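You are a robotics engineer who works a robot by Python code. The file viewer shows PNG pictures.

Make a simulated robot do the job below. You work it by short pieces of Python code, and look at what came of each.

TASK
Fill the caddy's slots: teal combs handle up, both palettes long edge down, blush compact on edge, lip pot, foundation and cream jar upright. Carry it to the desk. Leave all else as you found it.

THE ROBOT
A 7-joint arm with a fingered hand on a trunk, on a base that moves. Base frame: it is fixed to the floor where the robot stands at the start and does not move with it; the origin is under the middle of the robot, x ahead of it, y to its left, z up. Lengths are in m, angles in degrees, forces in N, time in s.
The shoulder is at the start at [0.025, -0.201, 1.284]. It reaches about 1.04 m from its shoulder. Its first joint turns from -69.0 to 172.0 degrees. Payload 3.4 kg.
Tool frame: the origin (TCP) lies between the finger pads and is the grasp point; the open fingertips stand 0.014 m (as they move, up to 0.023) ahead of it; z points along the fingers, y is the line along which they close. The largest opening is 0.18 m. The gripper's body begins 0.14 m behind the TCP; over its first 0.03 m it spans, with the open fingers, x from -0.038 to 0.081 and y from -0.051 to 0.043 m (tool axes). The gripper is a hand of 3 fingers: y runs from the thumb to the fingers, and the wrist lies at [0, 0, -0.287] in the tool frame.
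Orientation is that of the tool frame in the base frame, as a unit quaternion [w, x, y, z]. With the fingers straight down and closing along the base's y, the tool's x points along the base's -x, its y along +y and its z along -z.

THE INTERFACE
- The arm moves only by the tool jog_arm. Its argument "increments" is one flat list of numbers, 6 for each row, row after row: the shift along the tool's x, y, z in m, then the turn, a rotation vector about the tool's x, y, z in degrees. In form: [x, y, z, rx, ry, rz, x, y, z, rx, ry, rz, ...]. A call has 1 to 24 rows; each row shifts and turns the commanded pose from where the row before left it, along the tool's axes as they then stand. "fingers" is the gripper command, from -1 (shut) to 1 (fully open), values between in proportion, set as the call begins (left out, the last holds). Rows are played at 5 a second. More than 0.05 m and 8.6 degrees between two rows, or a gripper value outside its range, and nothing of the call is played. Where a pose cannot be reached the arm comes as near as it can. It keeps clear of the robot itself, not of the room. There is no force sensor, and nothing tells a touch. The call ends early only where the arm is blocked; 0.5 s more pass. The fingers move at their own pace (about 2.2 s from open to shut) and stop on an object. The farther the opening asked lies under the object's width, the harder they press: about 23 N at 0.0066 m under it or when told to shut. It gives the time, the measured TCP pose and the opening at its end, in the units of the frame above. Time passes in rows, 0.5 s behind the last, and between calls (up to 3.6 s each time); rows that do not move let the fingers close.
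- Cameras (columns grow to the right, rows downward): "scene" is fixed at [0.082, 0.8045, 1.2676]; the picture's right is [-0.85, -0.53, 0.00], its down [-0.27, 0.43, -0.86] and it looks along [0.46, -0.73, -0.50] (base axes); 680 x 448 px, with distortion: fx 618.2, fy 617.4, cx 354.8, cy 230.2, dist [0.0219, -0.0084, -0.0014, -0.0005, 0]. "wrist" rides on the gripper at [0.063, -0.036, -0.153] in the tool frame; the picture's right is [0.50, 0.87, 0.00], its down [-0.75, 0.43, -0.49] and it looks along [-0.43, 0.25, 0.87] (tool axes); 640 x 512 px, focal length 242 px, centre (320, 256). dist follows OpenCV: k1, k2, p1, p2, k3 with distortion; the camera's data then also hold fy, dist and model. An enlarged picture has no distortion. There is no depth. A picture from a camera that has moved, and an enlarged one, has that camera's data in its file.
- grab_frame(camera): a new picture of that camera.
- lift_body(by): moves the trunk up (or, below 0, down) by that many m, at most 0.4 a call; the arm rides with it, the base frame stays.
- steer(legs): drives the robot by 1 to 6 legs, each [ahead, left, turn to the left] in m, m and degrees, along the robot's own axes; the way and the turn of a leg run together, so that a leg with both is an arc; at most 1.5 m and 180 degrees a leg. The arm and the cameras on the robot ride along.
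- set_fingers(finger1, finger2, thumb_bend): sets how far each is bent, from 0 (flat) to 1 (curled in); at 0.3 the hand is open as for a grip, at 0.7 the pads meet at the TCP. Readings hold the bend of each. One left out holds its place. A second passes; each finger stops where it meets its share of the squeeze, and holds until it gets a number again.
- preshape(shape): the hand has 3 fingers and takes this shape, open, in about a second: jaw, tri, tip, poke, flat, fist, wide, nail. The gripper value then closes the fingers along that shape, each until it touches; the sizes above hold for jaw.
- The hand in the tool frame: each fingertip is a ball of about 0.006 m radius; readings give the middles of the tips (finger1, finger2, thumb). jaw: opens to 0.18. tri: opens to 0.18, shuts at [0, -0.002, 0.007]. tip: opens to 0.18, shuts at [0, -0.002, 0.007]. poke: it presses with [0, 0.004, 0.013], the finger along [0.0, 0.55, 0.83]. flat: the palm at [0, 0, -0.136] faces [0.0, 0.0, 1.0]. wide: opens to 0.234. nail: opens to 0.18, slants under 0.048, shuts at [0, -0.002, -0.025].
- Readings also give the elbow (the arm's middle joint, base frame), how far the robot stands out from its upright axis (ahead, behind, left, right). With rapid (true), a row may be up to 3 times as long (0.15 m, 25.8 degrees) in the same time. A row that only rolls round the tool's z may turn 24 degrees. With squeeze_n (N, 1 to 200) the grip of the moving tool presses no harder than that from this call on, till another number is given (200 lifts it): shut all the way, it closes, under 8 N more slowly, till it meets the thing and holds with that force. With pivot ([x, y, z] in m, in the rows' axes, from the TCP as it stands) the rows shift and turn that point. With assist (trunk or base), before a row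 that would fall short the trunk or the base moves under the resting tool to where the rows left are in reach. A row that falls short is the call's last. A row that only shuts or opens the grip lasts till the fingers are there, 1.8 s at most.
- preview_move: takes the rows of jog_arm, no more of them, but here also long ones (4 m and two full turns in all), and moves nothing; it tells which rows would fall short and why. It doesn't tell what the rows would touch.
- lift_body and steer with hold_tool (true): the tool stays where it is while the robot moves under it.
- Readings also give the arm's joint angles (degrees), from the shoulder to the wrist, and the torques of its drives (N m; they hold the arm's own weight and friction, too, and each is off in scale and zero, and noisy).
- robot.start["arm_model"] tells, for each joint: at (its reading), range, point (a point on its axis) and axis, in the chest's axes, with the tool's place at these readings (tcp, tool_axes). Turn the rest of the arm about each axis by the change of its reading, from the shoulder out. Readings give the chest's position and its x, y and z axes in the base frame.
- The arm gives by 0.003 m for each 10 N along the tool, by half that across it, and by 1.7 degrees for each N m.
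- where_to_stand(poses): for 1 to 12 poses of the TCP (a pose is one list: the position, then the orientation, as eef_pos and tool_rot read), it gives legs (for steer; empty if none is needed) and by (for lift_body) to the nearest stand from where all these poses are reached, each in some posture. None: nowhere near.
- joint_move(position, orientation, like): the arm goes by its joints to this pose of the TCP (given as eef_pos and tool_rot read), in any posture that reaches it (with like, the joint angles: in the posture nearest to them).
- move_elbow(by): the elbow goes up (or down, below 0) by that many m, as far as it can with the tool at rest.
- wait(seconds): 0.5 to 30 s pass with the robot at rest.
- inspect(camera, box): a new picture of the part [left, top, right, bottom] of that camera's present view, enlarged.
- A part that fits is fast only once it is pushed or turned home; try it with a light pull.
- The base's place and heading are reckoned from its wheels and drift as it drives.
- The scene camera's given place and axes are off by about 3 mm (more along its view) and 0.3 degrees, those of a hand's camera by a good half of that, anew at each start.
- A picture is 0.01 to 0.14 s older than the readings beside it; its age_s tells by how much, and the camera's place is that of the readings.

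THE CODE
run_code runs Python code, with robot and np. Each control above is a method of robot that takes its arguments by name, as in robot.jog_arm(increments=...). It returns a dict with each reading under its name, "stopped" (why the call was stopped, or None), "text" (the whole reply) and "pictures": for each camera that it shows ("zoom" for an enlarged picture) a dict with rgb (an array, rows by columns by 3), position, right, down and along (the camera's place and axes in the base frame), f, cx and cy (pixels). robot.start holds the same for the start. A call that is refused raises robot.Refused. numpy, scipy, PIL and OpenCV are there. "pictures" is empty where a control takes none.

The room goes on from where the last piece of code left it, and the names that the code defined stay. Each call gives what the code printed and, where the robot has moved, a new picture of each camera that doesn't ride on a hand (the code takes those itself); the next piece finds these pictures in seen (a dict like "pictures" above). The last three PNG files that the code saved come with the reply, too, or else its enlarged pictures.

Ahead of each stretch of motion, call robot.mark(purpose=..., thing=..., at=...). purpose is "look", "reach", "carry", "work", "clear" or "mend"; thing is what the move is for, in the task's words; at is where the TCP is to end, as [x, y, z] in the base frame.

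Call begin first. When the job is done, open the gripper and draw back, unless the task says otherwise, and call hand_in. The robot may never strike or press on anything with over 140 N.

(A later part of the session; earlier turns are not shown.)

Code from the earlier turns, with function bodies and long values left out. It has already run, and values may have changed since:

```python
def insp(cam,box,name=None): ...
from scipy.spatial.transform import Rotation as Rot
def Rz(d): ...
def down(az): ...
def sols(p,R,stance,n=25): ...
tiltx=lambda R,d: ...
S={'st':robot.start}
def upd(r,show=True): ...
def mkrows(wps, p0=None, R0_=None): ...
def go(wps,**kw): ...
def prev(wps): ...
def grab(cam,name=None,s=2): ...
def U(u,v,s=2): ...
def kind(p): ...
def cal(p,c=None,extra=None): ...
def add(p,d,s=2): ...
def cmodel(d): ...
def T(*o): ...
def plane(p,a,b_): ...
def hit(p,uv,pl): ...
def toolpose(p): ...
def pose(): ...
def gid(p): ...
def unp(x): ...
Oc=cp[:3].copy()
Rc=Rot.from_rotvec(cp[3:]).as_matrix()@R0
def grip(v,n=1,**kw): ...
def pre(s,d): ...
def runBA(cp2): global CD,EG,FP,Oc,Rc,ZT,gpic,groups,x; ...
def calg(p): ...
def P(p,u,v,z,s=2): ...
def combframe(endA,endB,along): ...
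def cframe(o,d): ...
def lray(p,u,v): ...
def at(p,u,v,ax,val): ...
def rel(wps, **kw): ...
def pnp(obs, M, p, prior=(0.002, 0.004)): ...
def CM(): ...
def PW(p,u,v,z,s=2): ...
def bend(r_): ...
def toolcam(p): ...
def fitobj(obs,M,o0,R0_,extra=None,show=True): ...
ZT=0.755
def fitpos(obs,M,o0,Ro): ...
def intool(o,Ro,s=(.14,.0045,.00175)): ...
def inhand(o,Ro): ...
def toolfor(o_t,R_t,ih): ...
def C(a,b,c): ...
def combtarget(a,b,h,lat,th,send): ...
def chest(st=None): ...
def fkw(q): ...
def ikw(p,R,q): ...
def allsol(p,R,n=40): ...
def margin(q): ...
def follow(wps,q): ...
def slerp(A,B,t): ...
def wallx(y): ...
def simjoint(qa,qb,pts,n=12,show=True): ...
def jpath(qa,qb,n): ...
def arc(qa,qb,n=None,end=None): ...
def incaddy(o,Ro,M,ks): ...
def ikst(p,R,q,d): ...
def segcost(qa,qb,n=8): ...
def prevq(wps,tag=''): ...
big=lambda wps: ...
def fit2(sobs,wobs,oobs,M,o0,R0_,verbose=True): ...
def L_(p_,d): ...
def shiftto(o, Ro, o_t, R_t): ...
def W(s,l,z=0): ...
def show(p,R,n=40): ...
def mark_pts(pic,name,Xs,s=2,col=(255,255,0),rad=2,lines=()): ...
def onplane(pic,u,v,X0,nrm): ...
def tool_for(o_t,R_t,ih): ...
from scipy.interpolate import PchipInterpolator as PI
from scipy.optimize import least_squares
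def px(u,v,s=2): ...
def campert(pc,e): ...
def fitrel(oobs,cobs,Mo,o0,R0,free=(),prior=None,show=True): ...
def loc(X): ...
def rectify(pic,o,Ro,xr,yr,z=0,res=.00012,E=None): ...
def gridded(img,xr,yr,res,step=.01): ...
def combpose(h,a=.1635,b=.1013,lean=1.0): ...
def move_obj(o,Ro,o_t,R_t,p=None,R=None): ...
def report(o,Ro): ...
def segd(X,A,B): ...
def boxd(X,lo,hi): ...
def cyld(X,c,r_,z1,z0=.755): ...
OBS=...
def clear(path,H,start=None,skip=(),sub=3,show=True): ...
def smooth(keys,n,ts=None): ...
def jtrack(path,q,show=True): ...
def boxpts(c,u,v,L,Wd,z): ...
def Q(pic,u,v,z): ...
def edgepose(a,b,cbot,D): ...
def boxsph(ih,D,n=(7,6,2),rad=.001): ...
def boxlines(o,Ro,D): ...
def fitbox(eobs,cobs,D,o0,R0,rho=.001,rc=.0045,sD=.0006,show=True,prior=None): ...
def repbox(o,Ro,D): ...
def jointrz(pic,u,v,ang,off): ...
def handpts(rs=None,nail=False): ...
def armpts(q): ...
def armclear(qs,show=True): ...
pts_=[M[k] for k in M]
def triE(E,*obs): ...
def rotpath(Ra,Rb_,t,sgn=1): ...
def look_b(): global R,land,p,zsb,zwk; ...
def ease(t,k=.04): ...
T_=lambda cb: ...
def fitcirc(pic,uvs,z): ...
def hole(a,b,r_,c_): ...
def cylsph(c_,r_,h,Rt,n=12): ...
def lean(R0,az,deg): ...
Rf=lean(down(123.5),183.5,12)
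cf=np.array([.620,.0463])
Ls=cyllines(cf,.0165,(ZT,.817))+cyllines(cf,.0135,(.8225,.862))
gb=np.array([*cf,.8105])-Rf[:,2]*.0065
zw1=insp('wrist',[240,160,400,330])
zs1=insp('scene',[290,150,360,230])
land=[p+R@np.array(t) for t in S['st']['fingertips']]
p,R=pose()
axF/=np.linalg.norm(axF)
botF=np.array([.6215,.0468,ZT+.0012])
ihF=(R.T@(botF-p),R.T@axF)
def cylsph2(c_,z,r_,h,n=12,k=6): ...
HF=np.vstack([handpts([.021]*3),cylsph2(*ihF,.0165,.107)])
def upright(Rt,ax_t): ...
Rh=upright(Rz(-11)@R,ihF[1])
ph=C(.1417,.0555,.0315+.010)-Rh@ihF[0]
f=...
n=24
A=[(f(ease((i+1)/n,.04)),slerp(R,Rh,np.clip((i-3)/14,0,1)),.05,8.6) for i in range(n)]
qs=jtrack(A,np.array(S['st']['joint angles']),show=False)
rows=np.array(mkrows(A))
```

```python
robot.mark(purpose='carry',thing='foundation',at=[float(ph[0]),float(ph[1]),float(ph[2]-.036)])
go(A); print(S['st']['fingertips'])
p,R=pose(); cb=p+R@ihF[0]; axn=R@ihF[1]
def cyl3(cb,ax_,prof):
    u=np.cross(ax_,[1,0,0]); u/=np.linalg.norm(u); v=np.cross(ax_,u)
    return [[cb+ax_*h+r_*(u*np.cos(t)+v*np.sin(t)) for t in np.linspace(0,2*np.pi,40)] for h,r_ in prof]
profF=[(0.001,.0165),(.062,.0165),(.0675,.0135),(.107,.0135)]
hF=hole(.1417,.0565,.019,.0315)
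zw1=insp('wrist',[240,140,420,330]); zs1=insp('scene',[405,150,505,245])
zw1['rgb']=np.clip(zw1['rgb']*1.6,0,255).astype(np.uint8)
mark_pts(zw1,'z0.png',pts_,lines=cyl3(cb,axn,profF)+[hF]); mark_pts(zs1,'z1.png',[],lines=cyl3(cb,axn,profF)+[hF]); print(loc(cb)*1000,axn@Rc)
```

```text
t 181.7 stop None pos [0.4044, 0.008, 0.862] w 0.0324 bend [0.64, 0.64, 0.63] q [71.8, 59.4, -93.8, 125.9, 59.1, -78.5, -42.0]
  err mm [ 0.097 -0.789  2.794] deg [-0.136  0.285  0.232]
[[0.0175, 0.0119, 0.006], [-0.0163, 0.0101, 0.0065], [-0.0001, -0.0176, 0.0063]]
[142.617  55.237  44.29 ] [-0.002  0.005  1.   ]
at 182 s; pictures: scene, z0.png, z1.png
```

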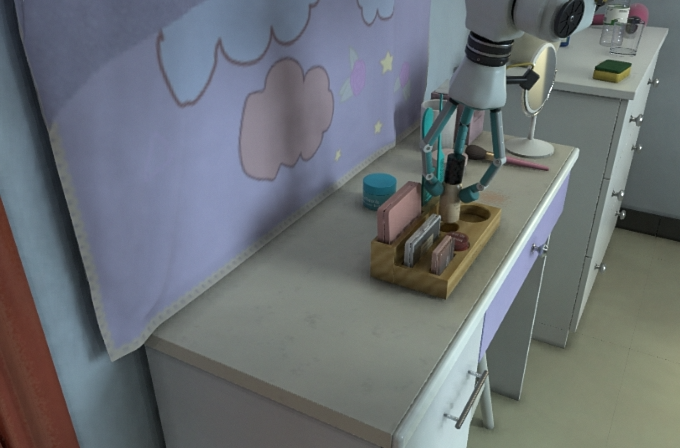

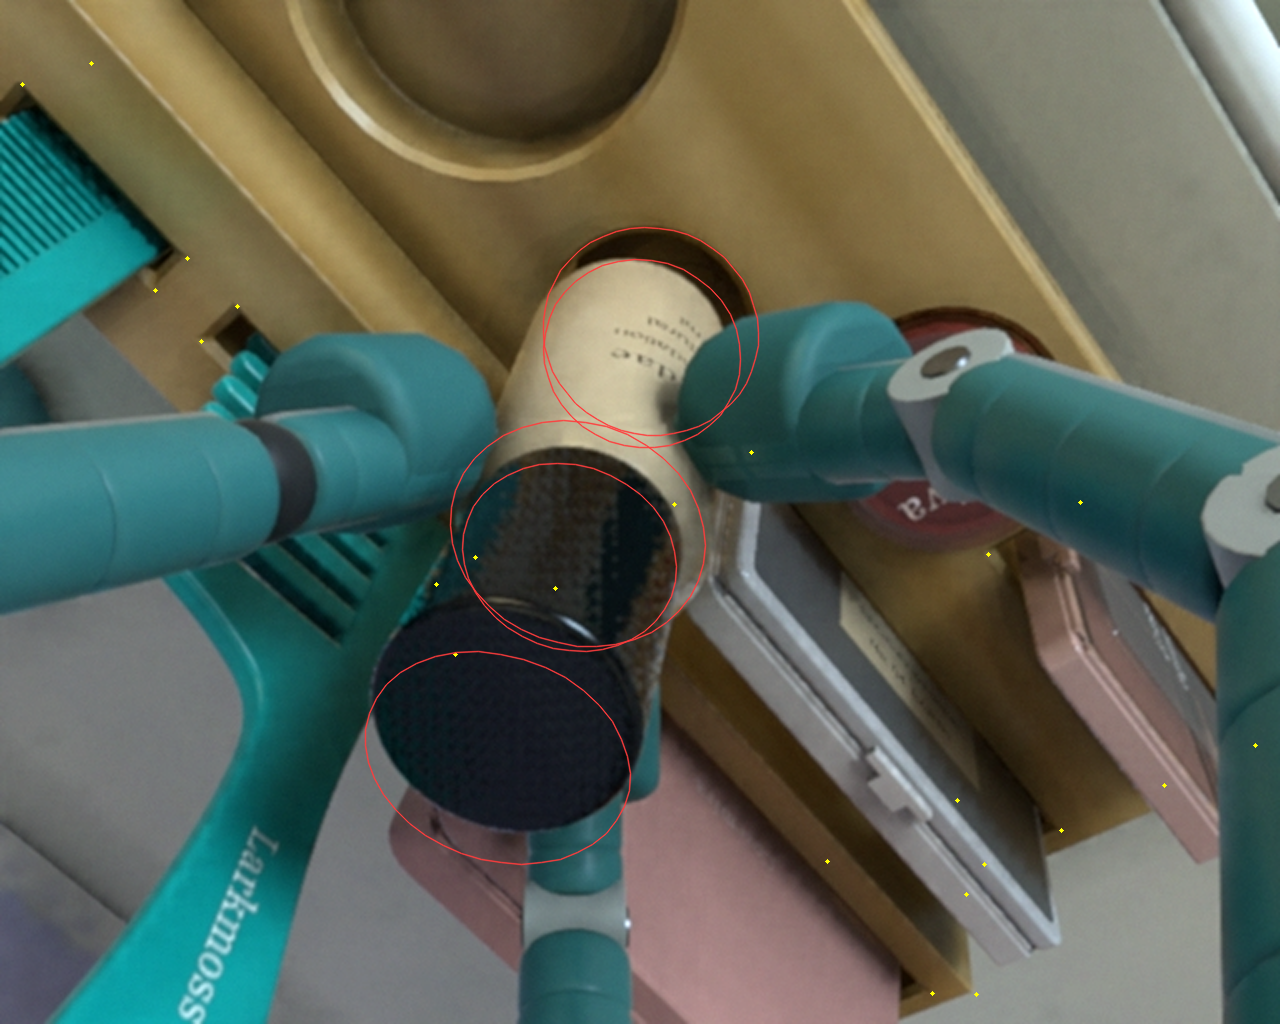

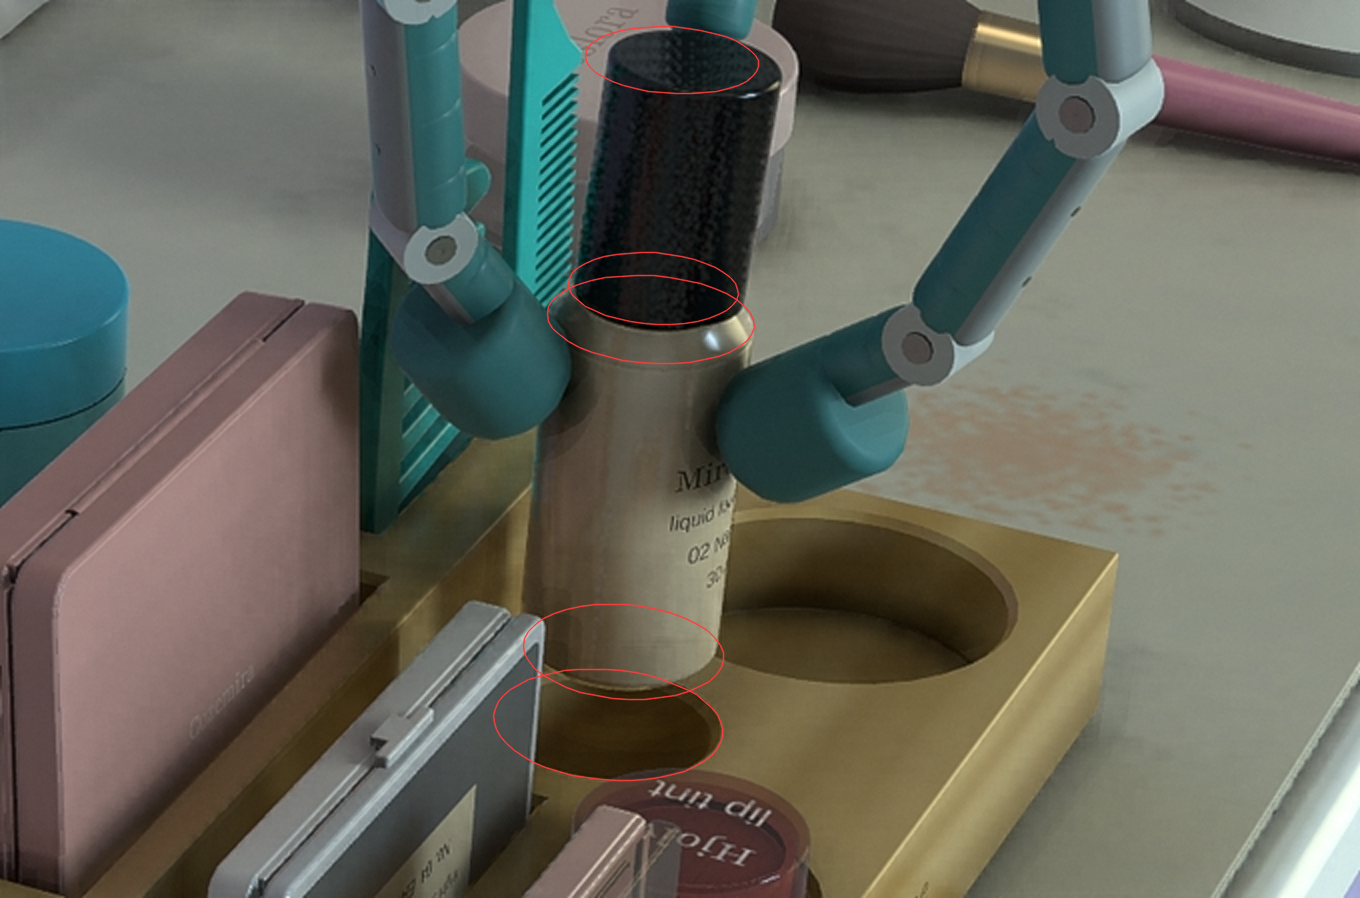

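```python
import inspect as _i
print(pose())
print(ihF)
print(OBS.keys())
print({k:v for k,v in S['st'].items() if k not in ('pictures','text')})
w=grab('wrist','w0.png')
```

```text
(array([0.405, 0.006, 0.863]), array([[-0.908, -0.38 ,  0.179],
       [-0.393,  0.919, -0.043],
       [-0.148, -0.109, -0.983]]))
(array([0.009, 0.007, 0.06 ]), array([-0.154, -0.109, -0.982]))
dict_keys(['front', 'back', 'tail', 'wide', 'wall', 'table', 'cream', 'powder', 'mirror', 'cup', 'pink', 'navy', 'blush', 'lip'])
{'stopped': None, 't': 181.7, 'eef_pos': [0.4044, 0.008, 0.862], 'tool_rot': [0.083, -0.198, 0.976, -0.038], 'gripper_width': 0.0324, 'shape': 'tri', 'bend': [0.64, 0.64, 0.63], 'fingertips': [[0.0175, 0.0119, 0.006], [-0.0163, 0.0101, 0.0065], [-0.0001, -0.0176, 0.0063]], 'joint angles': [71.8, 59.4, -93.8, 125.9, 59.1, -78.5, -42.0], 'joint torques': [16.58, 3.16, 8.83, 2.44, -1.14, 0.06, 0.04], 'elbow': [0.1342, -0.2676, 1.2112], "joints allow a turn about the tool's z of": [220.0, -130.0], 'trunk travel left (down, up)': [-0.39, 0.152], 'robot x, y, heading': [-0.1011, 0.2455, 0.3], 'stands out': [0.542, 0.273, 0.262, 0.591], 'chest position': [-0.0927, 0.2419, 1.2863], 'chest axes': [[0.9998, 0.0035, -0.0198], [-0.0034, 1.0, 0.0048], [0.0199, -0.0048, 0.9998]]}
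at 182 s; pictures: w0.png
```

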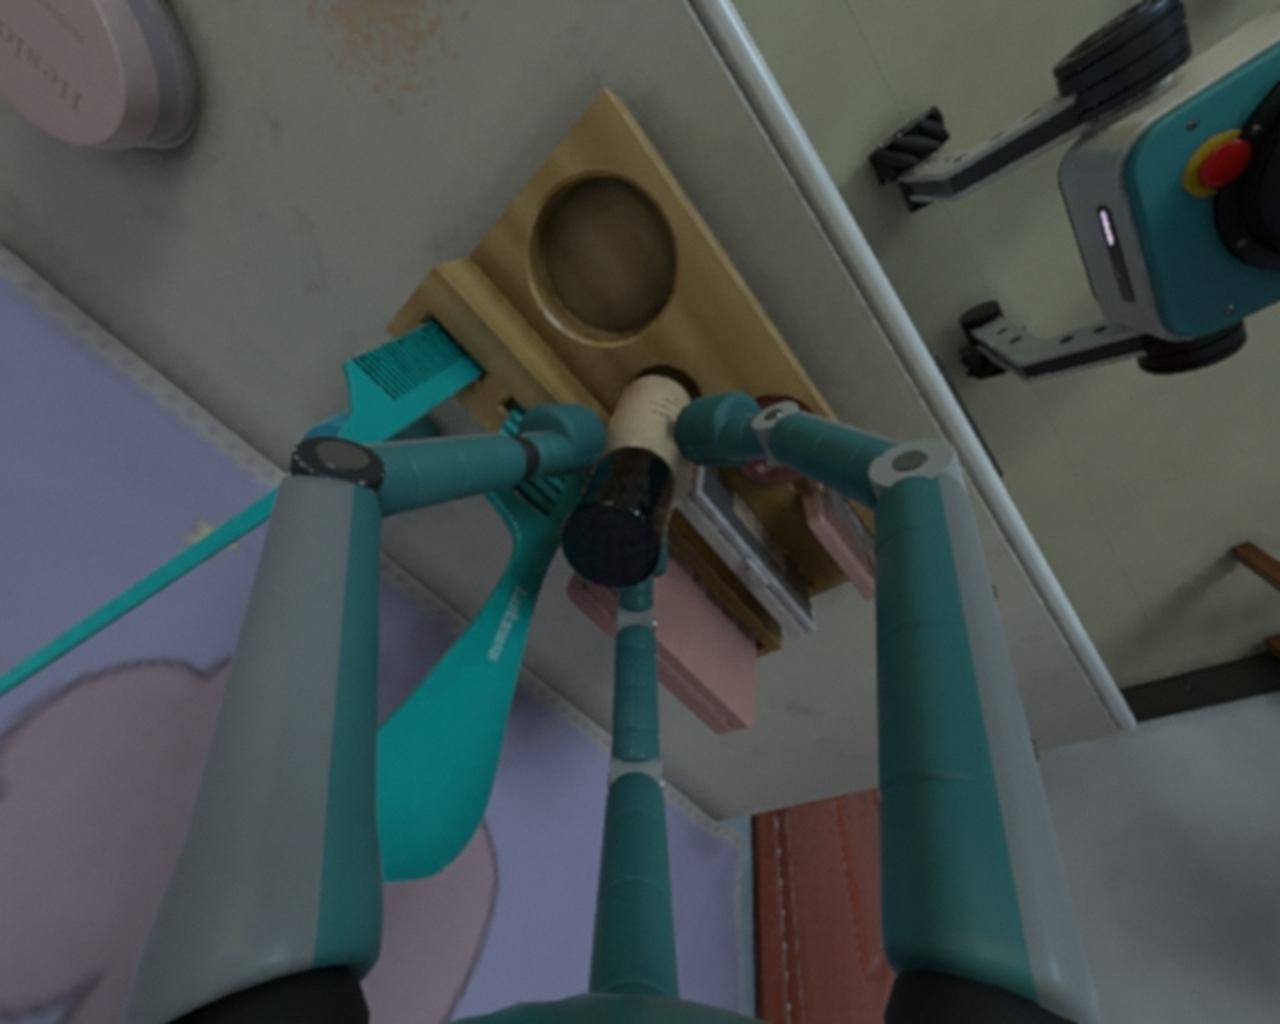

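```python
p,R=pose()
d1=Rc@np.array([-.0009,.0007,-.006]); d2=Rc@np.array([-.0009,.0007,-.020]); d3=Rc@np.array([-.0009,.0007,-.0365])
H=handpts([.0222]*3)
clear([(p+d1,R),(p+d2,R),(p+d3,R)],H)
robot.mark(purpose='carry',thing='foundation',at=[float(x) for x in p+d3])
r=rel([(d1,None,.004),(d2,None,.005),(d3,None,.005)])
p,R=pose(); print(loc(p+R@ihF[0])*1000, Rc.T@(R@ihF[1]))
w=grab('wrist'); z=insp('wrist',(240,150,420,330),'z0.png')
z2=insp('scene',(200,130,360,260),'z1.png')
```

```text
{'front': (20, 2, 17), 'back': (4, 2, 35), 'tail': (26, 2, 41), 'wide': (22, 1, 35), 'table': (54, 2, 17), 'pink': (4, 2, 28), 'navy': (5, 2, 34), 'lip': (20, 2, 17)}
t 184.0 stop None pos [0.4049, 0.008, 0.8256] w 0.0324 bend [0.64, 0.64, 0.63] q [68.2, 58.1, -95.3, 122.9, 55.1, -75.3, -41.9]
  err mm [-0.488  0.525 -1.14 ] deg [0.136 0.051 0.017]
[141.016  55.436   6.651] [0.    0.006 1.   ]
at 184 s; pictures: scene, z0.png, z1.png
```

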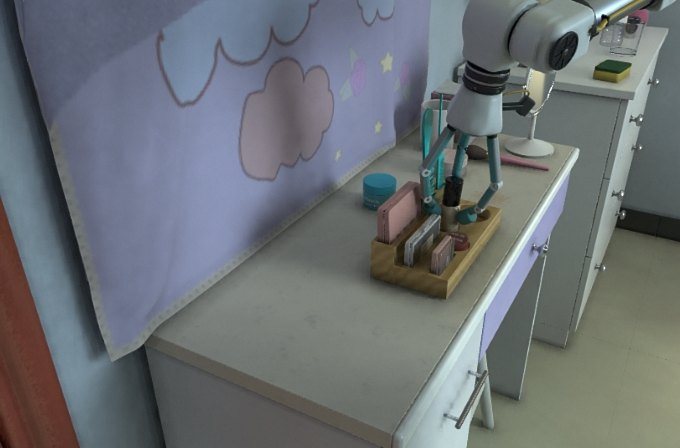

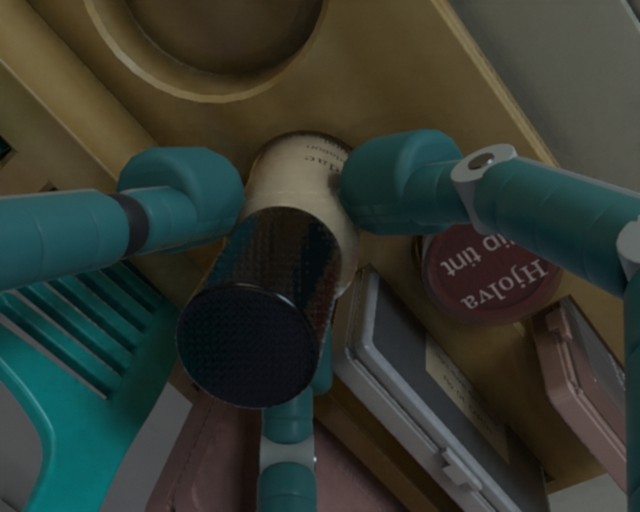

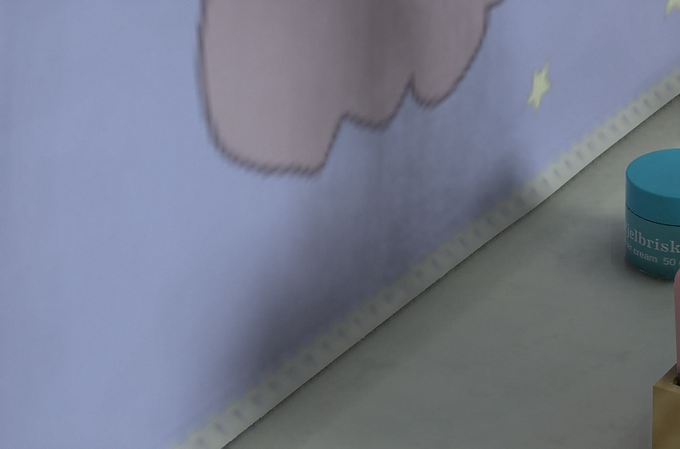

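```python
z2=insp('scene',(400,150,505,250),'z1.png')
r=rel([((0,0,-.001),None,.002)])
robot.mark(purpose='clear',thing='foundation',at=[float(x) for x in pose()[0]])
r=grip(-.55,n=2)
z=insp('wrist',(240,150,420,330),'z0.png')
z3=insp('scene',(400,150,505,250),'z2.png')
```

```text
t 184.7 stop None pos [0.4056, 0.0091, 0.8237] w 0.0324 bend [0.64, 0.64, 0.63] q [68.0, 58.0, -95.3, 122.7, 54.9, -75.1, -41.9]
  err mm [0.534 0.07  0.245] deg [ 0.03   0.067 -0.003]
t 186.4 stop None pos [0.4057, 0.0089, 0.8239] w 0.0401 bend [0.61, 0.61, 0.61] q [68.1, 58.0, -95.3, 122.7, 54.9, -75.2, -41.8]
  tips [[0.0229, 0.0133, 0.0073], [-0.0229, 0.0124, 0.0078], [-0.0007, -0.0256, 0.0068]]
at 186 s; pictures: scene, z1.png, z0.png, z2.png
```

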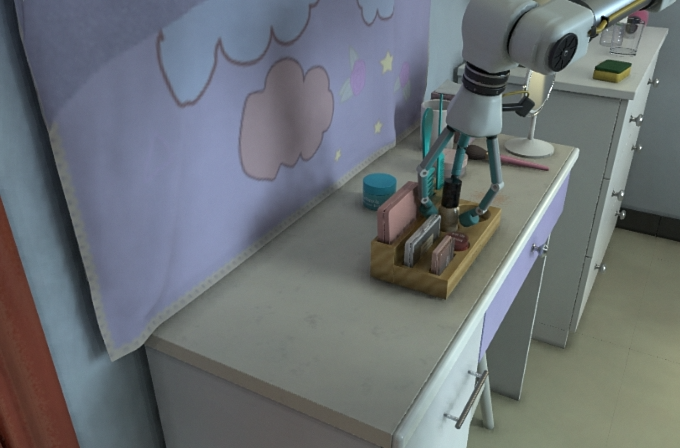

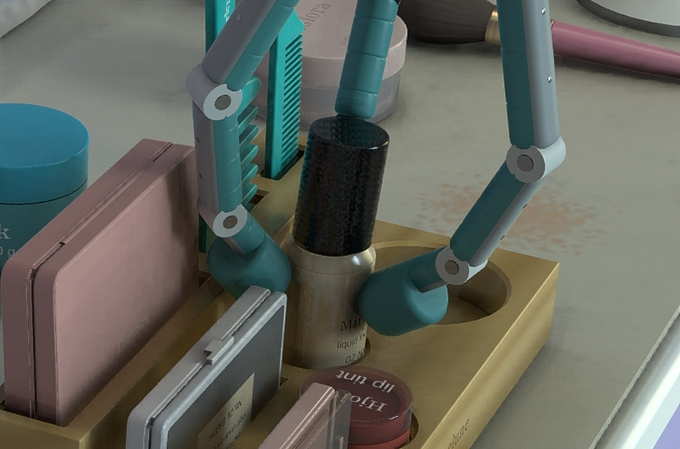

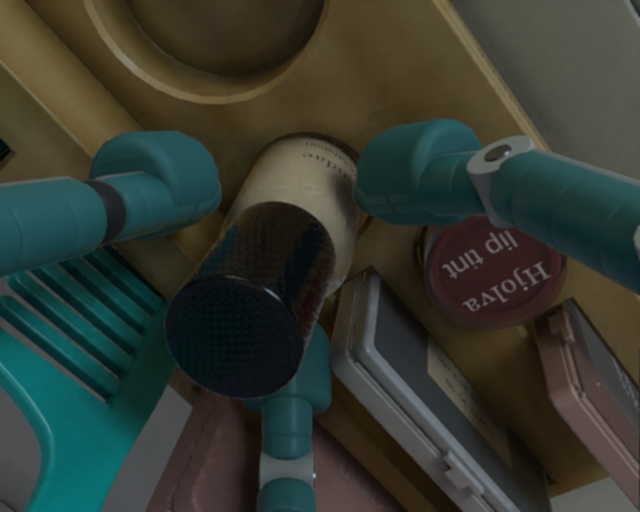

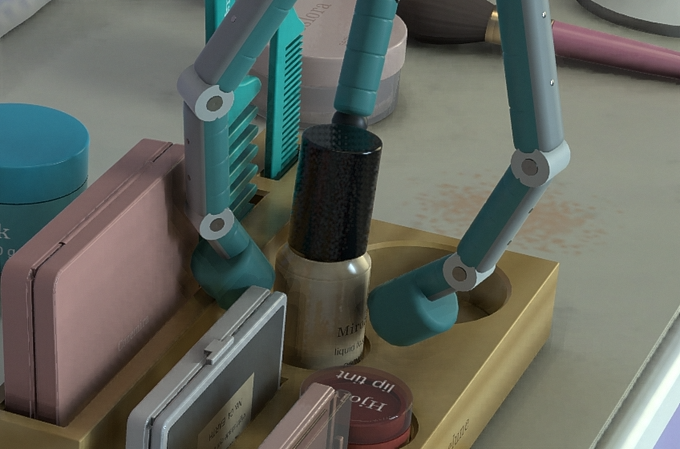

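```python
zs=insp('scene',(425,165,480,235)); zw=insp('wrist',(265,180,365,310))
prof=[(0,.0158),(.03,.0158),(.062,.0158),(.069,.0135),(.107,.0135)]
cb=C(.1417,.0565,.004); L_=cyl3(cb,np.array([0,0,1.]),prof)+[hole(.1417,.0565,.0175,.0315)]
mark_pts(zs,'z0.png',[],s=2,lines=L_); mark_pts(zw,'z1.png',[],s=2,lines=L_)
print(zs['rgb'].shape,zw['rgb'].shape)
```

```text
(449, 680, 3) (512, 640, 3)
at 186 s; pictures: z0.png, z1.png
```

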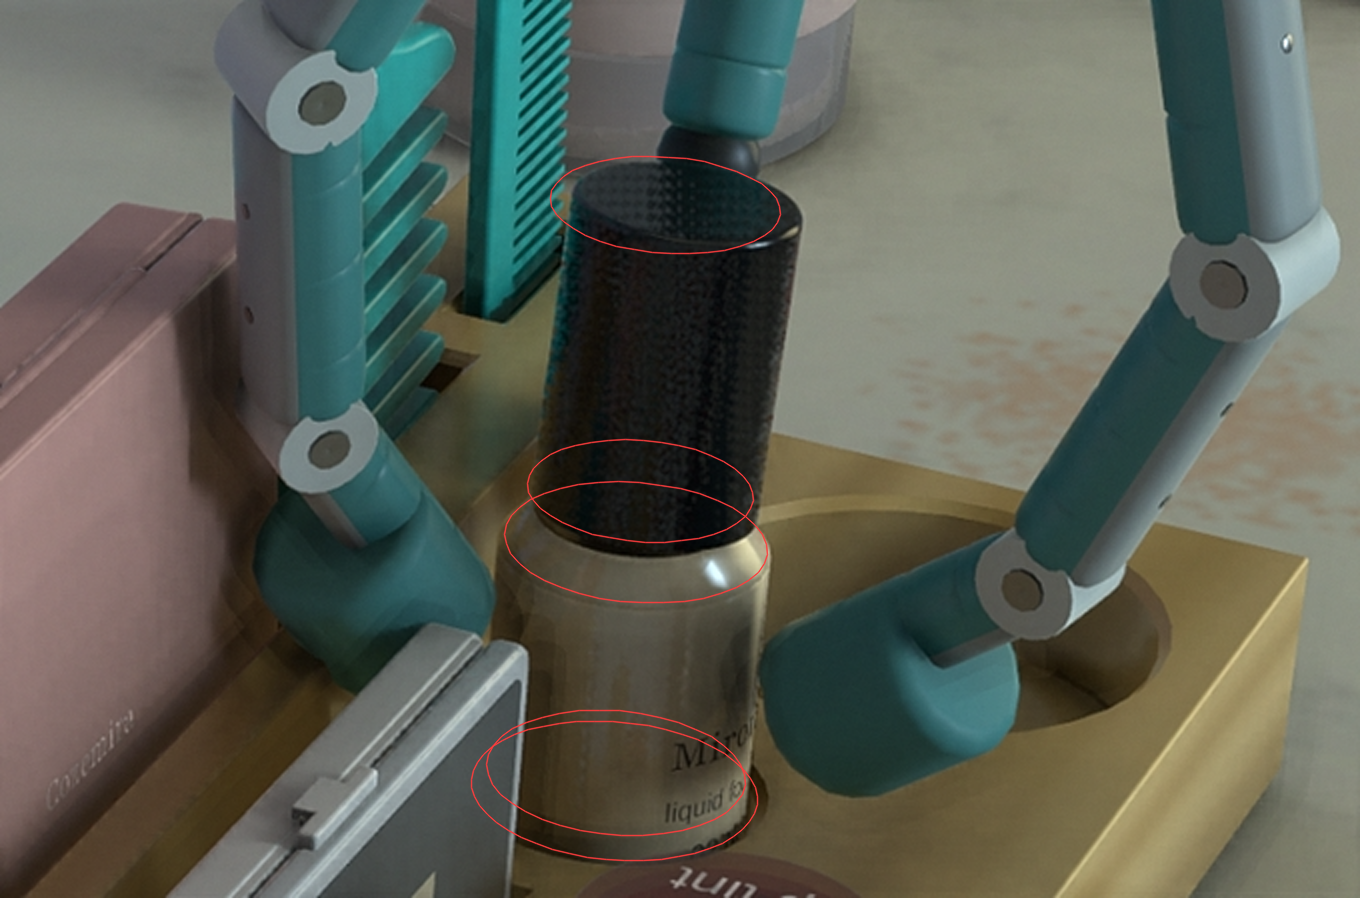

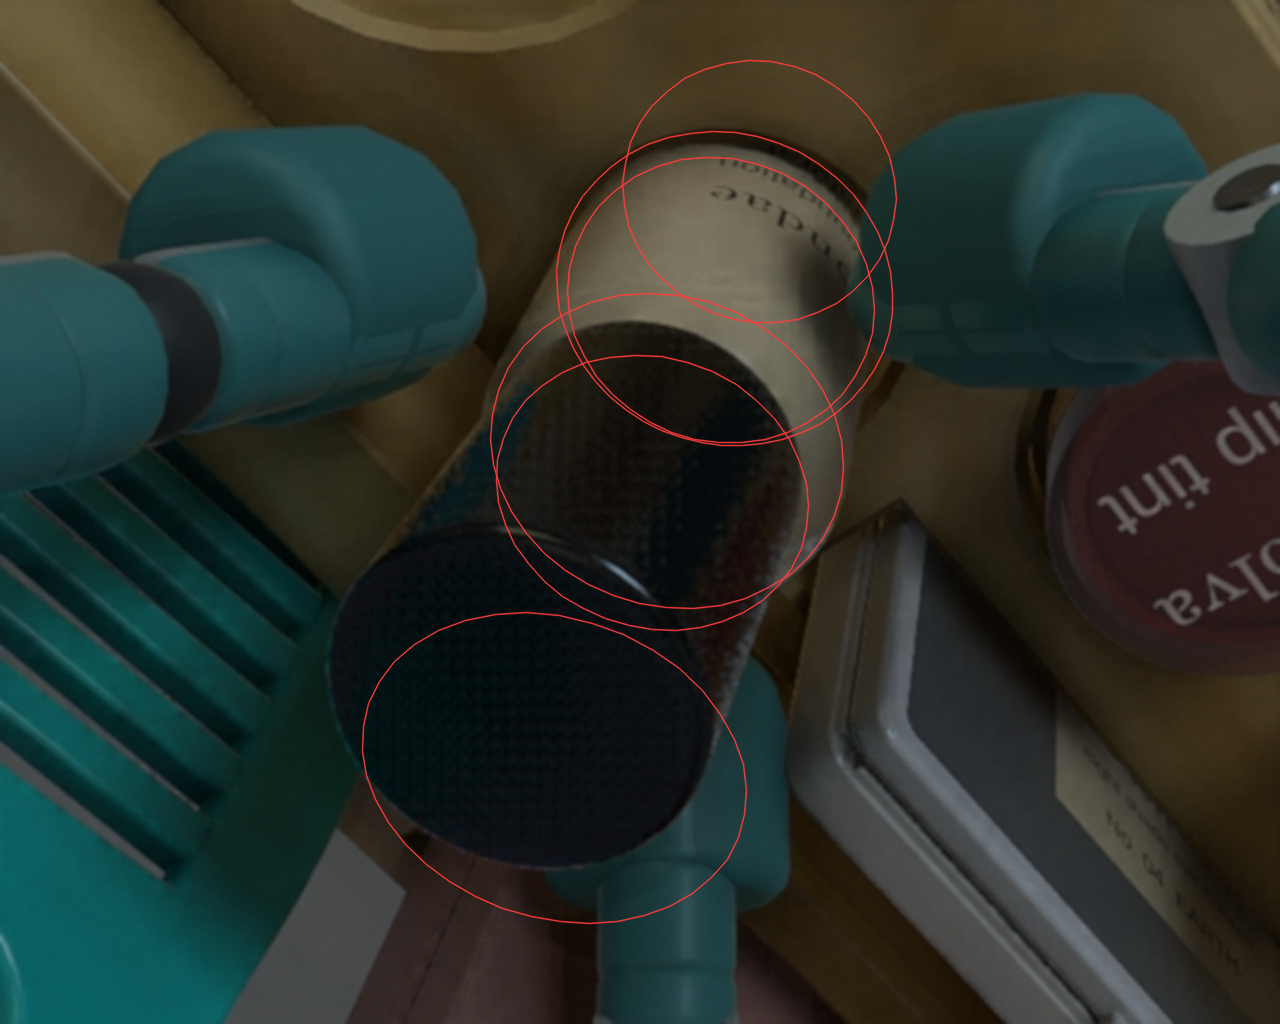

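```python
def fitc3(obs,c0,r0,n0=np.array([0,0,1.])):
    # circle (horizontal) in 3D from rim points in several pictures
    def res(x):
        r=[]
        for pic,uvs in obs:
            for u,v in uvs:
                X=Q(pic,u,v,x[2]); r.append((np.linalg.norm(X[:2]-x[:2])-x[3])*1000)
        r.append((x[3]-r0)*300)
        return r
    s=least_squares(res,np.r_[c0,r0],x_scale=.001); return s.x,np.round(s.fun,2)
top_s=[(574,192),(600,167),(650,160),(770,183),(802,218),(780,241),(700,243),(620,225)]
top_w=[(330,660),(350,590),(420,540),(500,527),(600,560),(690,650),(715,740),(690,815),(620,858),(540,868),(440,840),(360,765)]
x,e=fitc3([(zs,top_s),(zw,top_w)],C(.1417,.0565,.111),.0135); print(loc(x[:3])*1000,x[3]*1000,e)
bot_s=[(536,505),(570,538),(620,553),(680,557),(730,548),(757,530)]
bot_w=[(530,370),(570,338),(630,321),(700,335),(760,380),(795,440)]
x,e=fitc3([(zs,bot_s),(zw,bot_w)],C(.1417,.0565,.07),.0135); print(loc(x[:3])*1000,x[3]*1000,e)
sh_s=[(500,545),(530,580),(580,603),(650,611),(720,602),(762,578),(771,560)]
for zc in (.062,.064,.066):
    c_,r_=fitcirc(zs,sh_s,Oc[2]+zc); print(zc,loc(np.r_[c_,Oc[2]+zc])*1000,r_*1000)
lo_w=[(600,178),(650,152),(720,142),(790,158),(850,200)]
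c_,r_=fitcirc(zw,lo_w,Oc[2]+.03); print(loc(np.r_[c_,Oc[2]+.03])*1000,r_*1000)
```

```text
[146.659  55.133 109.8  ] 13.421197178513316 [ 0.25 -0.18 -1.72 -2.13  0.09  1.01 -1.59 -1.9   0.12  0.67  0.83  0.99  0.41 -0.25 -0.04  0.61  0.72  0.91  0.92  0.28 -0.02]
[143.353  55.848  70.107] 13.250282044844909 [ 0.25  0.02 -0.25 -0.06  0.35  0.47 -0.23 -0.08  0.17  0.01 -0.36 -0.31 -0.07]
0.062 [147.35   58.408  62.   ] 16.371363741736573
0.064 [143.694  57.143  64.   ] 16.298549160527735
0.066 [140.038  55.879  66.   ] 16.225734579321028
[139.621  58.949  30.   ] 19.019001881596036
at 186 s; pictures: none, as the robot has not moved
```

```python
p,R=pose(); print(loc(p+R@np.array([0,0,.007]))*1000)
OBS['found']=lambda X: np.minimum(cyld(X,C(.1425,.0565,0)[:2],.0163,Oc[2],Oc[2]+.069) if False else 1,1)*np.ones(len(X))
OBS.pop('found')
```

```text
[142.157  56.947  60.036]
at 186 s; pictures: none, as the robot has not moved
```

```python
cF=C(.1425,.0565,0)[:2]; cCap=C(.146,.0552,0)[:2]
OBS['found']=lambda X: np.minimum(cyld(X,cF,.0163,Oc[2]+.068),cyld(X,cCap,.0138,Oc[2]+.112,Oc[2]+.068))
p,R=pose()
Rup=upright(R,np.array([0,0,-1.]))
print(Rup, np.degrees(np.arctan2(Rup[1,1],Rup[0,1])))
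pc=C(.1455,.0555,0); pc[2]=.896
path=[(p+Rc@np.array([.001,-.0005,.012]),R,.012),(p+Rc@np.array([.0025,-.001,.04]),R,.02),(p+Rc@np.array([.003,-.001,.066]),slerp(R,Rup,.3),.02)]
clear(path,handpts([.026]*3))
path2=[(pc,Rup,.01,4)]
clear(path2,handpts([.026]*3),start=path[-1][:2]); clear(path2,handpts([.007]*3),start=path[-1][:2])
pp=pc.copy(); pp[2]=.879
clear([(pp,Rup)],handpts([.007]*3),start=path2[-1][:2])
qs=jtrack(path+path2+[(pp,Rup)],np.array(S['st']['joint angles'])); armclear(qs)
```

```text
[[-0.921 -0.39   0.   ]
 [-0.39   0.921 -0.   ]
 [-0.    -0.    -1.   ]] 112.93879318404547
{'front': (21, 0, 17), 'back': (4, 0, 35), 'tail': (23, 2, 41), 'wide': (16, 2, 29), 'table': (55, 0, 17), 'pink': (2, 0, 28), 'navy': (4, 0, 34), 'lip': (20, 0, 17), 'found': (2, 0, 17)}
{'tail': (12, 0, 41), 'wide': (12, 0, 29), 'pink': (21, 0, 35), 'navy': (55, 0, 35), 'found': (12, 0, 17)}
{'tail': (16, 0, 41), 'wide': (12, 0, 27), 'pink': (34, 0, 35), 'navy': (59, 0, 35), 'found': (9, 0, 17)}
{'back': (52, 0, 35), 'tail': (15, 0, 41), 'wide': (10, 0, 21), 'pink': (27, 0, 33), 'navy': (48, 0, 35), 'found': (-4, 0, 17)}
[0.405 0.006 0.837] [ 69.  58. -95. 123.  56. -76. -42.] 0 dq 1
[0.405 0.005 0.865] [ 72.  59. -93. 125.  59. -79. -43.] 0 dq 3
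[0.405 0.004 0.891] [ 75.  59. -91. 125.  67. -81. -45.] 0 dq 8
[0.406 0.004 0.896] [ 77.  57. -90. 118.  78. -84. -51.] 0 dq 11
[0.406 0.004 0.879] [ 76.  57. -90. 118.  76. -82. -51.] 0 dq 2
arm {}
at 186 s; pictures: none, as the robot has not moved
```

```python
robot.mark(purpose='clear',thing='foundation',at=[float(x) for x in path[-1][0]])
r=go(path)
robot.mark(purpose='mend',thing='foundation cap',at=[float(x) for x in pp])
pc2=pc.copy(); pc2[2]=.892
r=go([(pc,Rup,.01,3),(pc2,Rup,.004)],fingers=-1,squeeze_n=20)
print(r['fingertips'])
zs=insp('scene',(425,150,480,220)); zw=insp('wrist',(250,180,390,320))
L_=cyl3(cb,np.array([0,0,1.]),prof)
p,R=pose(); tips=[p+R@np.array(t) for t in r['fingertips']]; print([loc(t)*1000 for t in tips])
mark_pts(zs,'z0.png',tips,s=2,lines=L_); mark_pts(zw,'z1.png',tips,s=2,lines=L_)
```

```text
t 188.5 stop None pos [0.4035, 0.0038, 0.89] w 0.0419 bend [0.61, 0.61, 0.61] q [75.4, 59.9, -91.7, 125.7, 67.0, -81.2, -44.7]
  err mm [-1.513  0.172  0.375] deg [ 0.148 -0.136 -0.081]
t 189.9 stop None pos [0.4064, 0.0043, 0.8905] w 0.0091 bend [0.69, 0.67, 0.68] q [76.9, 57.2, -89.9, 118.8, 77.3, -83.6, -50.3]
  err mm [ 1.413 -0.93  -2.935] deg [ 0.038 -0.035  0.074]
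[[0.0075, 0.0055, 0.0065], [-0.0109, 0.0057, 0.0061], [0.0004, -0.0094, 0.0067]]
[array([143.844,  47.944, 124.819]), array([137.499,  65.217, 125.233]), array([155.509,  59.621, 124.62 ])]
at 190 s; pictures: scene, z0.png, z1.png
```

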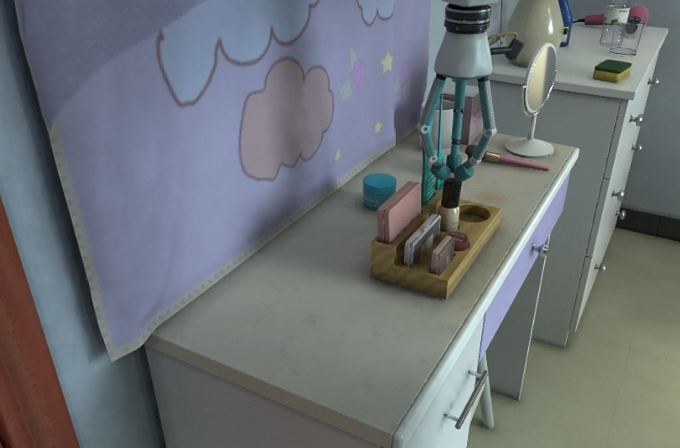

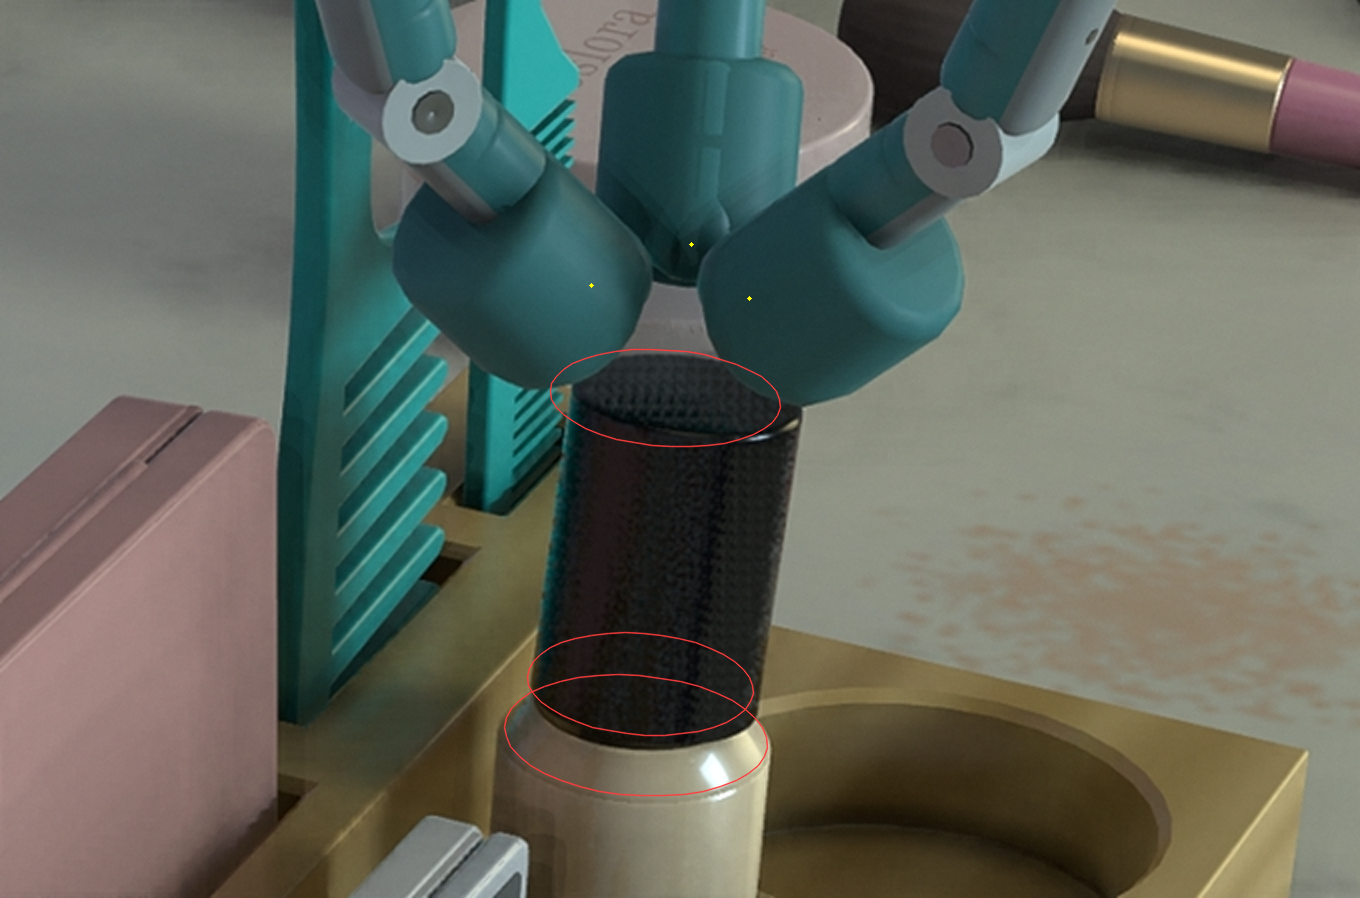

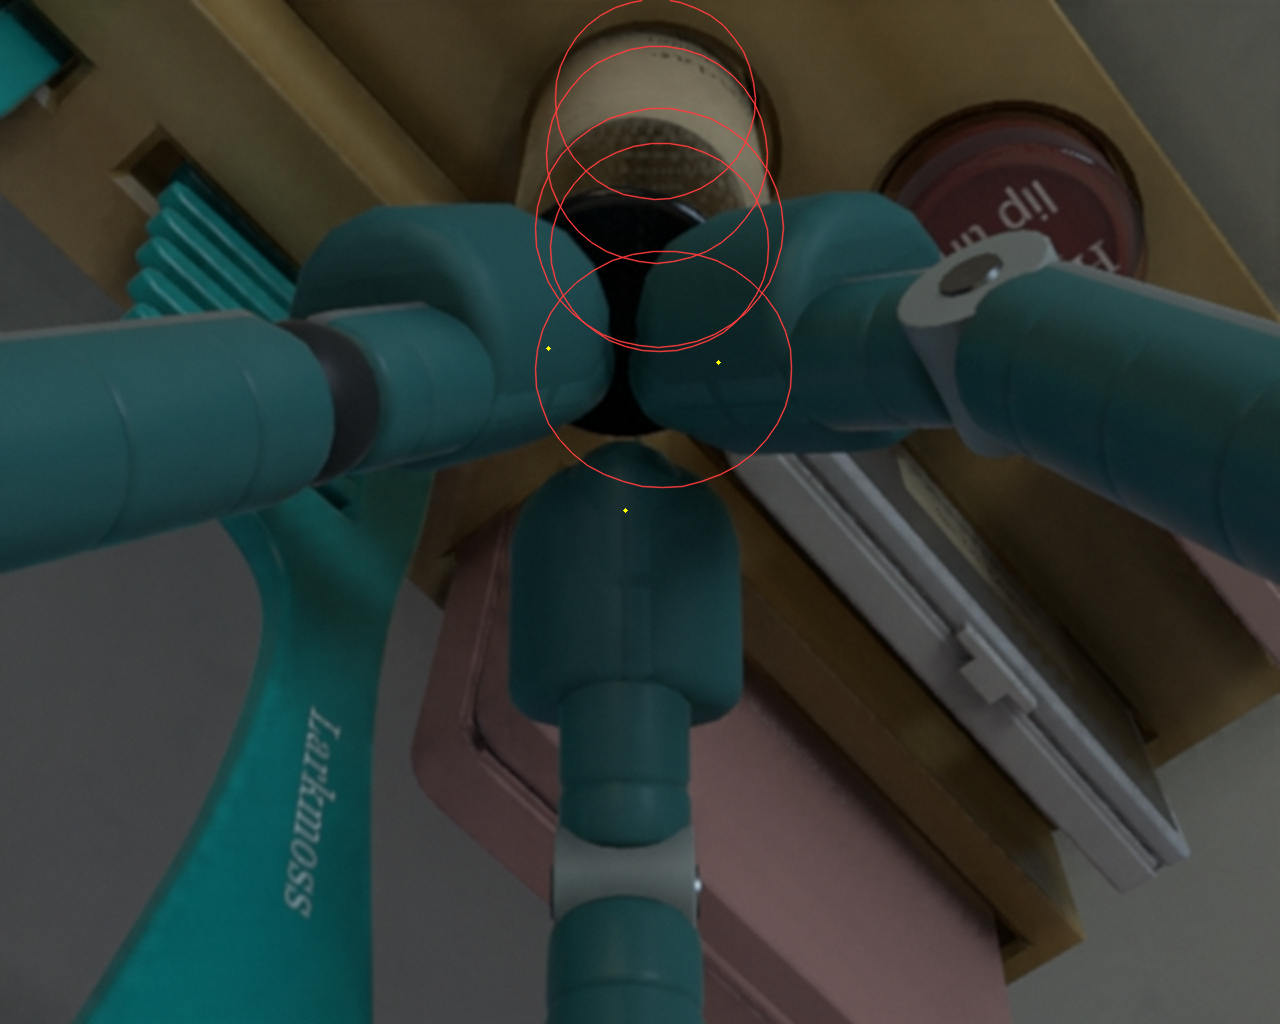

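```python
tq0=np.array(S['st']['joint torques'])
r=rel([(Rc@np.array([0,-.001,-.006]),None,.003),(Rc@np.array([-.0018,-.0005,-.0105]),None,.0016)])
print(r['fingertips'],np.array(r['joint torques'])-tq0)
zs=insp('scene',(425,150,480,220)); zw=insp('wrist',(250,180,390,320))
p,R=pose(); tips=[p+R@np.array(t) for t in r['fingertips']]; print([loc(t)*1000 for t in tips])
mark_pts(zs,'z0.png',tips,s=2,lines=L_); mark_pts(zw,'z1.png',tips,s=2,lines=L_)
```

```text
t 191.7 stop None pos [0.4074, 0.0057, 0.8812] w 0.0 bend [0.71, 0.7, 0.71] q [76.0, 56.7, -90.3, 118.4, 76.3, -82.9, -50.1]
  err mm [-0.786  0.968  4.496] deg [-0.029 -0.033 -0.116]
[[0.0029, 0.0053, 0.0069], [-0.0053, 0.0033, 0.0071], [0.0009, -0.0019, 0.0061]] [-0.54 -0.21 -1.01 -0.07  0.06 -0.04  0.06]
[array([139.673,  51.132, 118.414]), array([138.831,  59.531, 118.224]), array([145.798,  55.412, 119.219])]
at 192 s; pictures: scene, z0.png, z1.png
```

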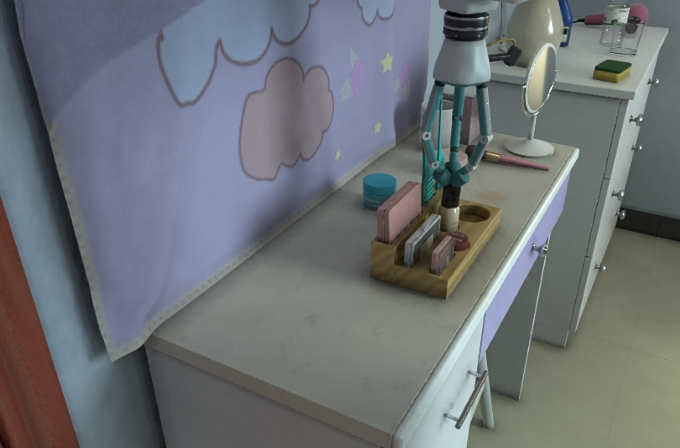

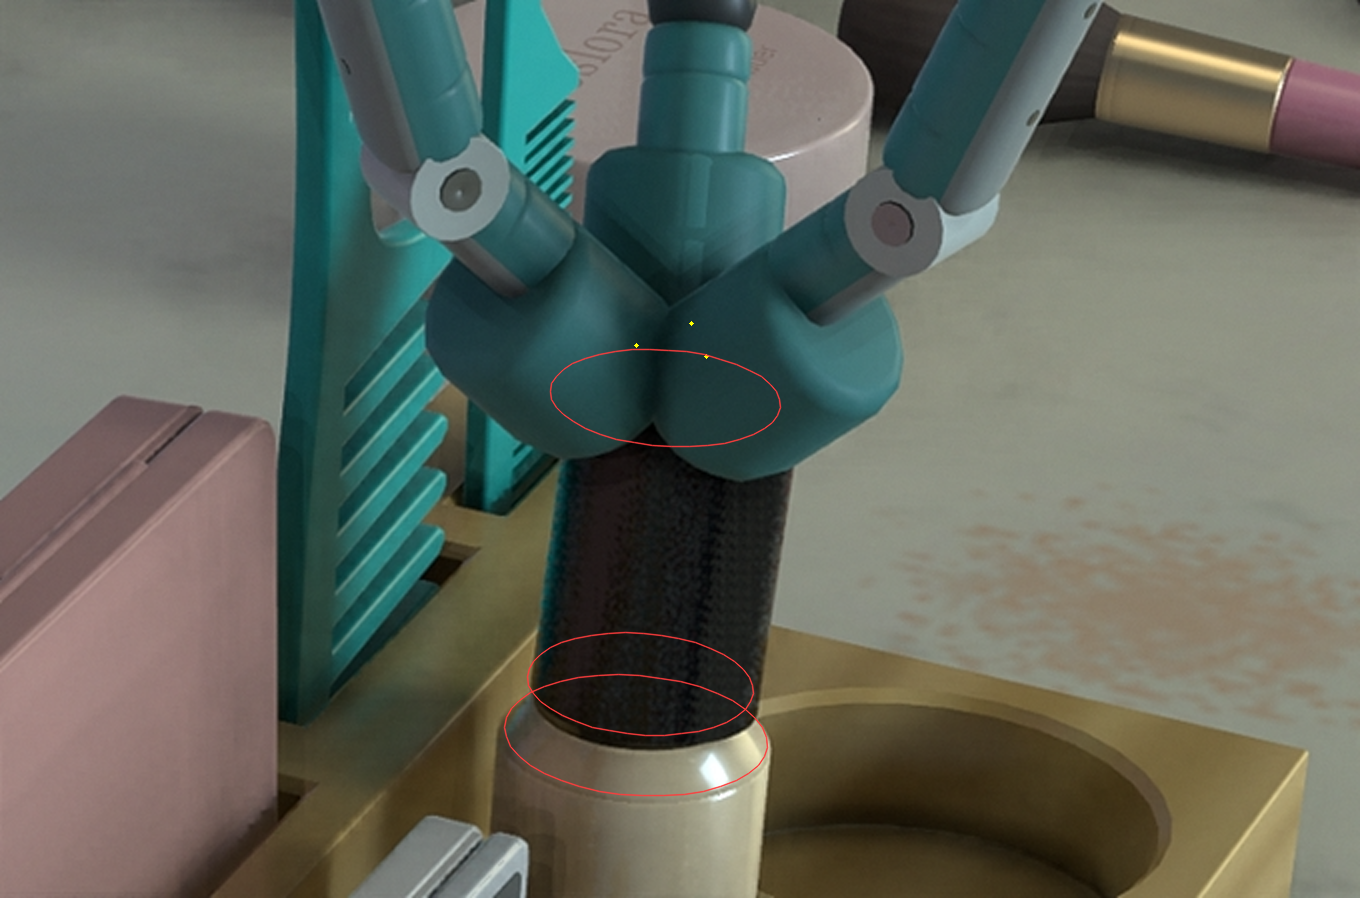

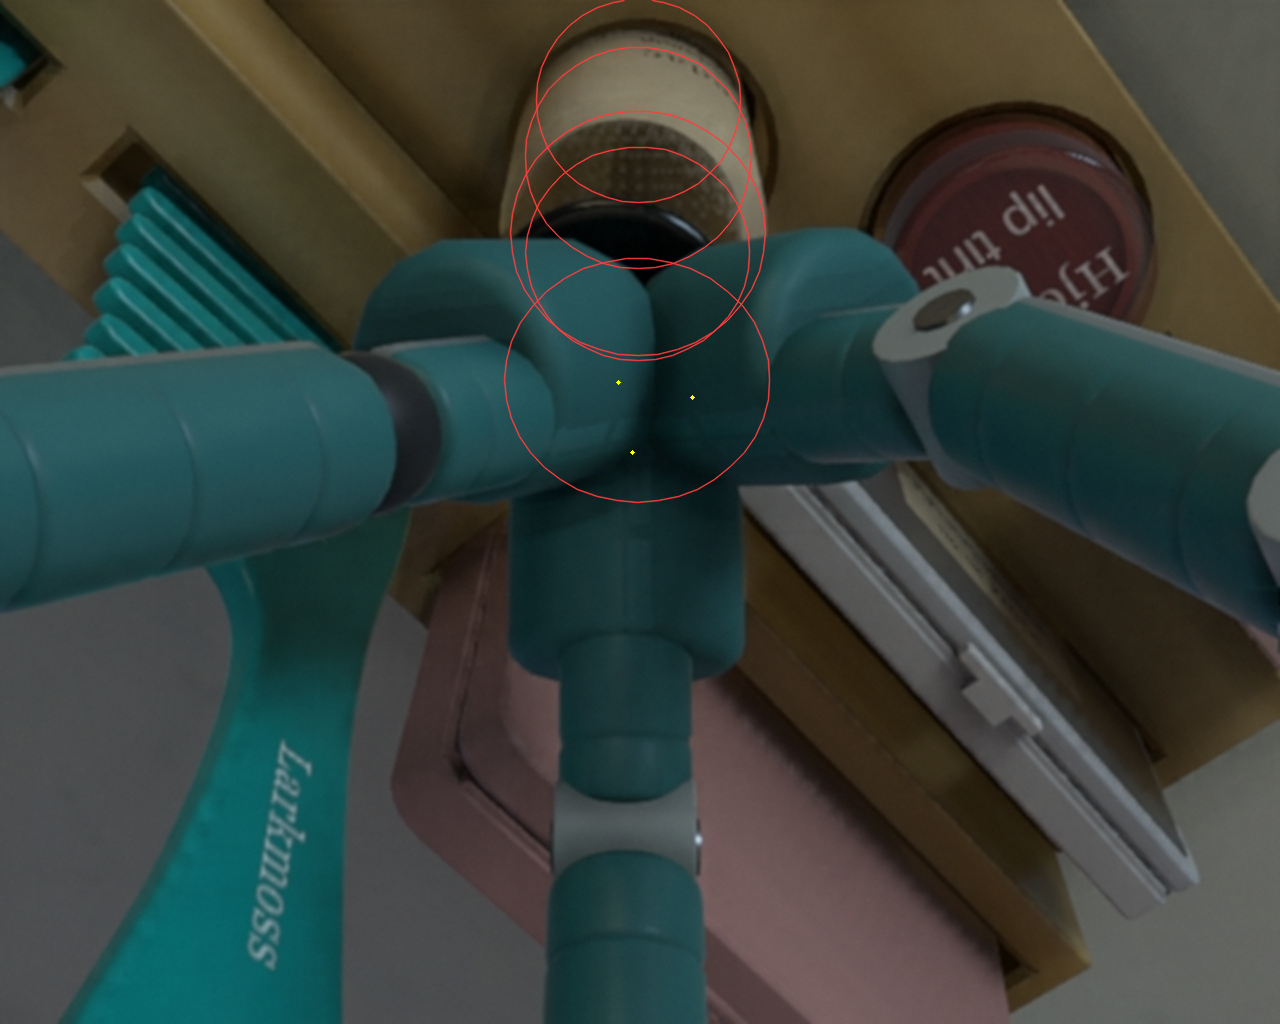

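```python
def Jp(q):
    J=np.zeros((3,7)); p0=fkw(q)[0]
    for i in range(7):
        q2=q.copy(); q2[i]+=.01; J[:,i]=(fkw(q2)[0]-p0)/np.radians(.01)
    return J
q=np.array(S['st']['joint angles']); J=Jp(q); print(J)
dt=np.array(S['st']['joint torques'])-tq0
print('Fz',-(J[2]@dt)/(J[2]@J[2]))
```

```text
[[ 0.401 -0.035  0.33  -0.258 -0.257  0.131  0.   ]
 [-0.001 -0.567  0.144  0.328  0.123  0.255  0.   ]
 [ 0.479  0.007  0.38   0.071 -0.066  0.    -0.   ]]
Fz 1.703767929979674
at 192 s; pictures: none, as the robot has not moved
```

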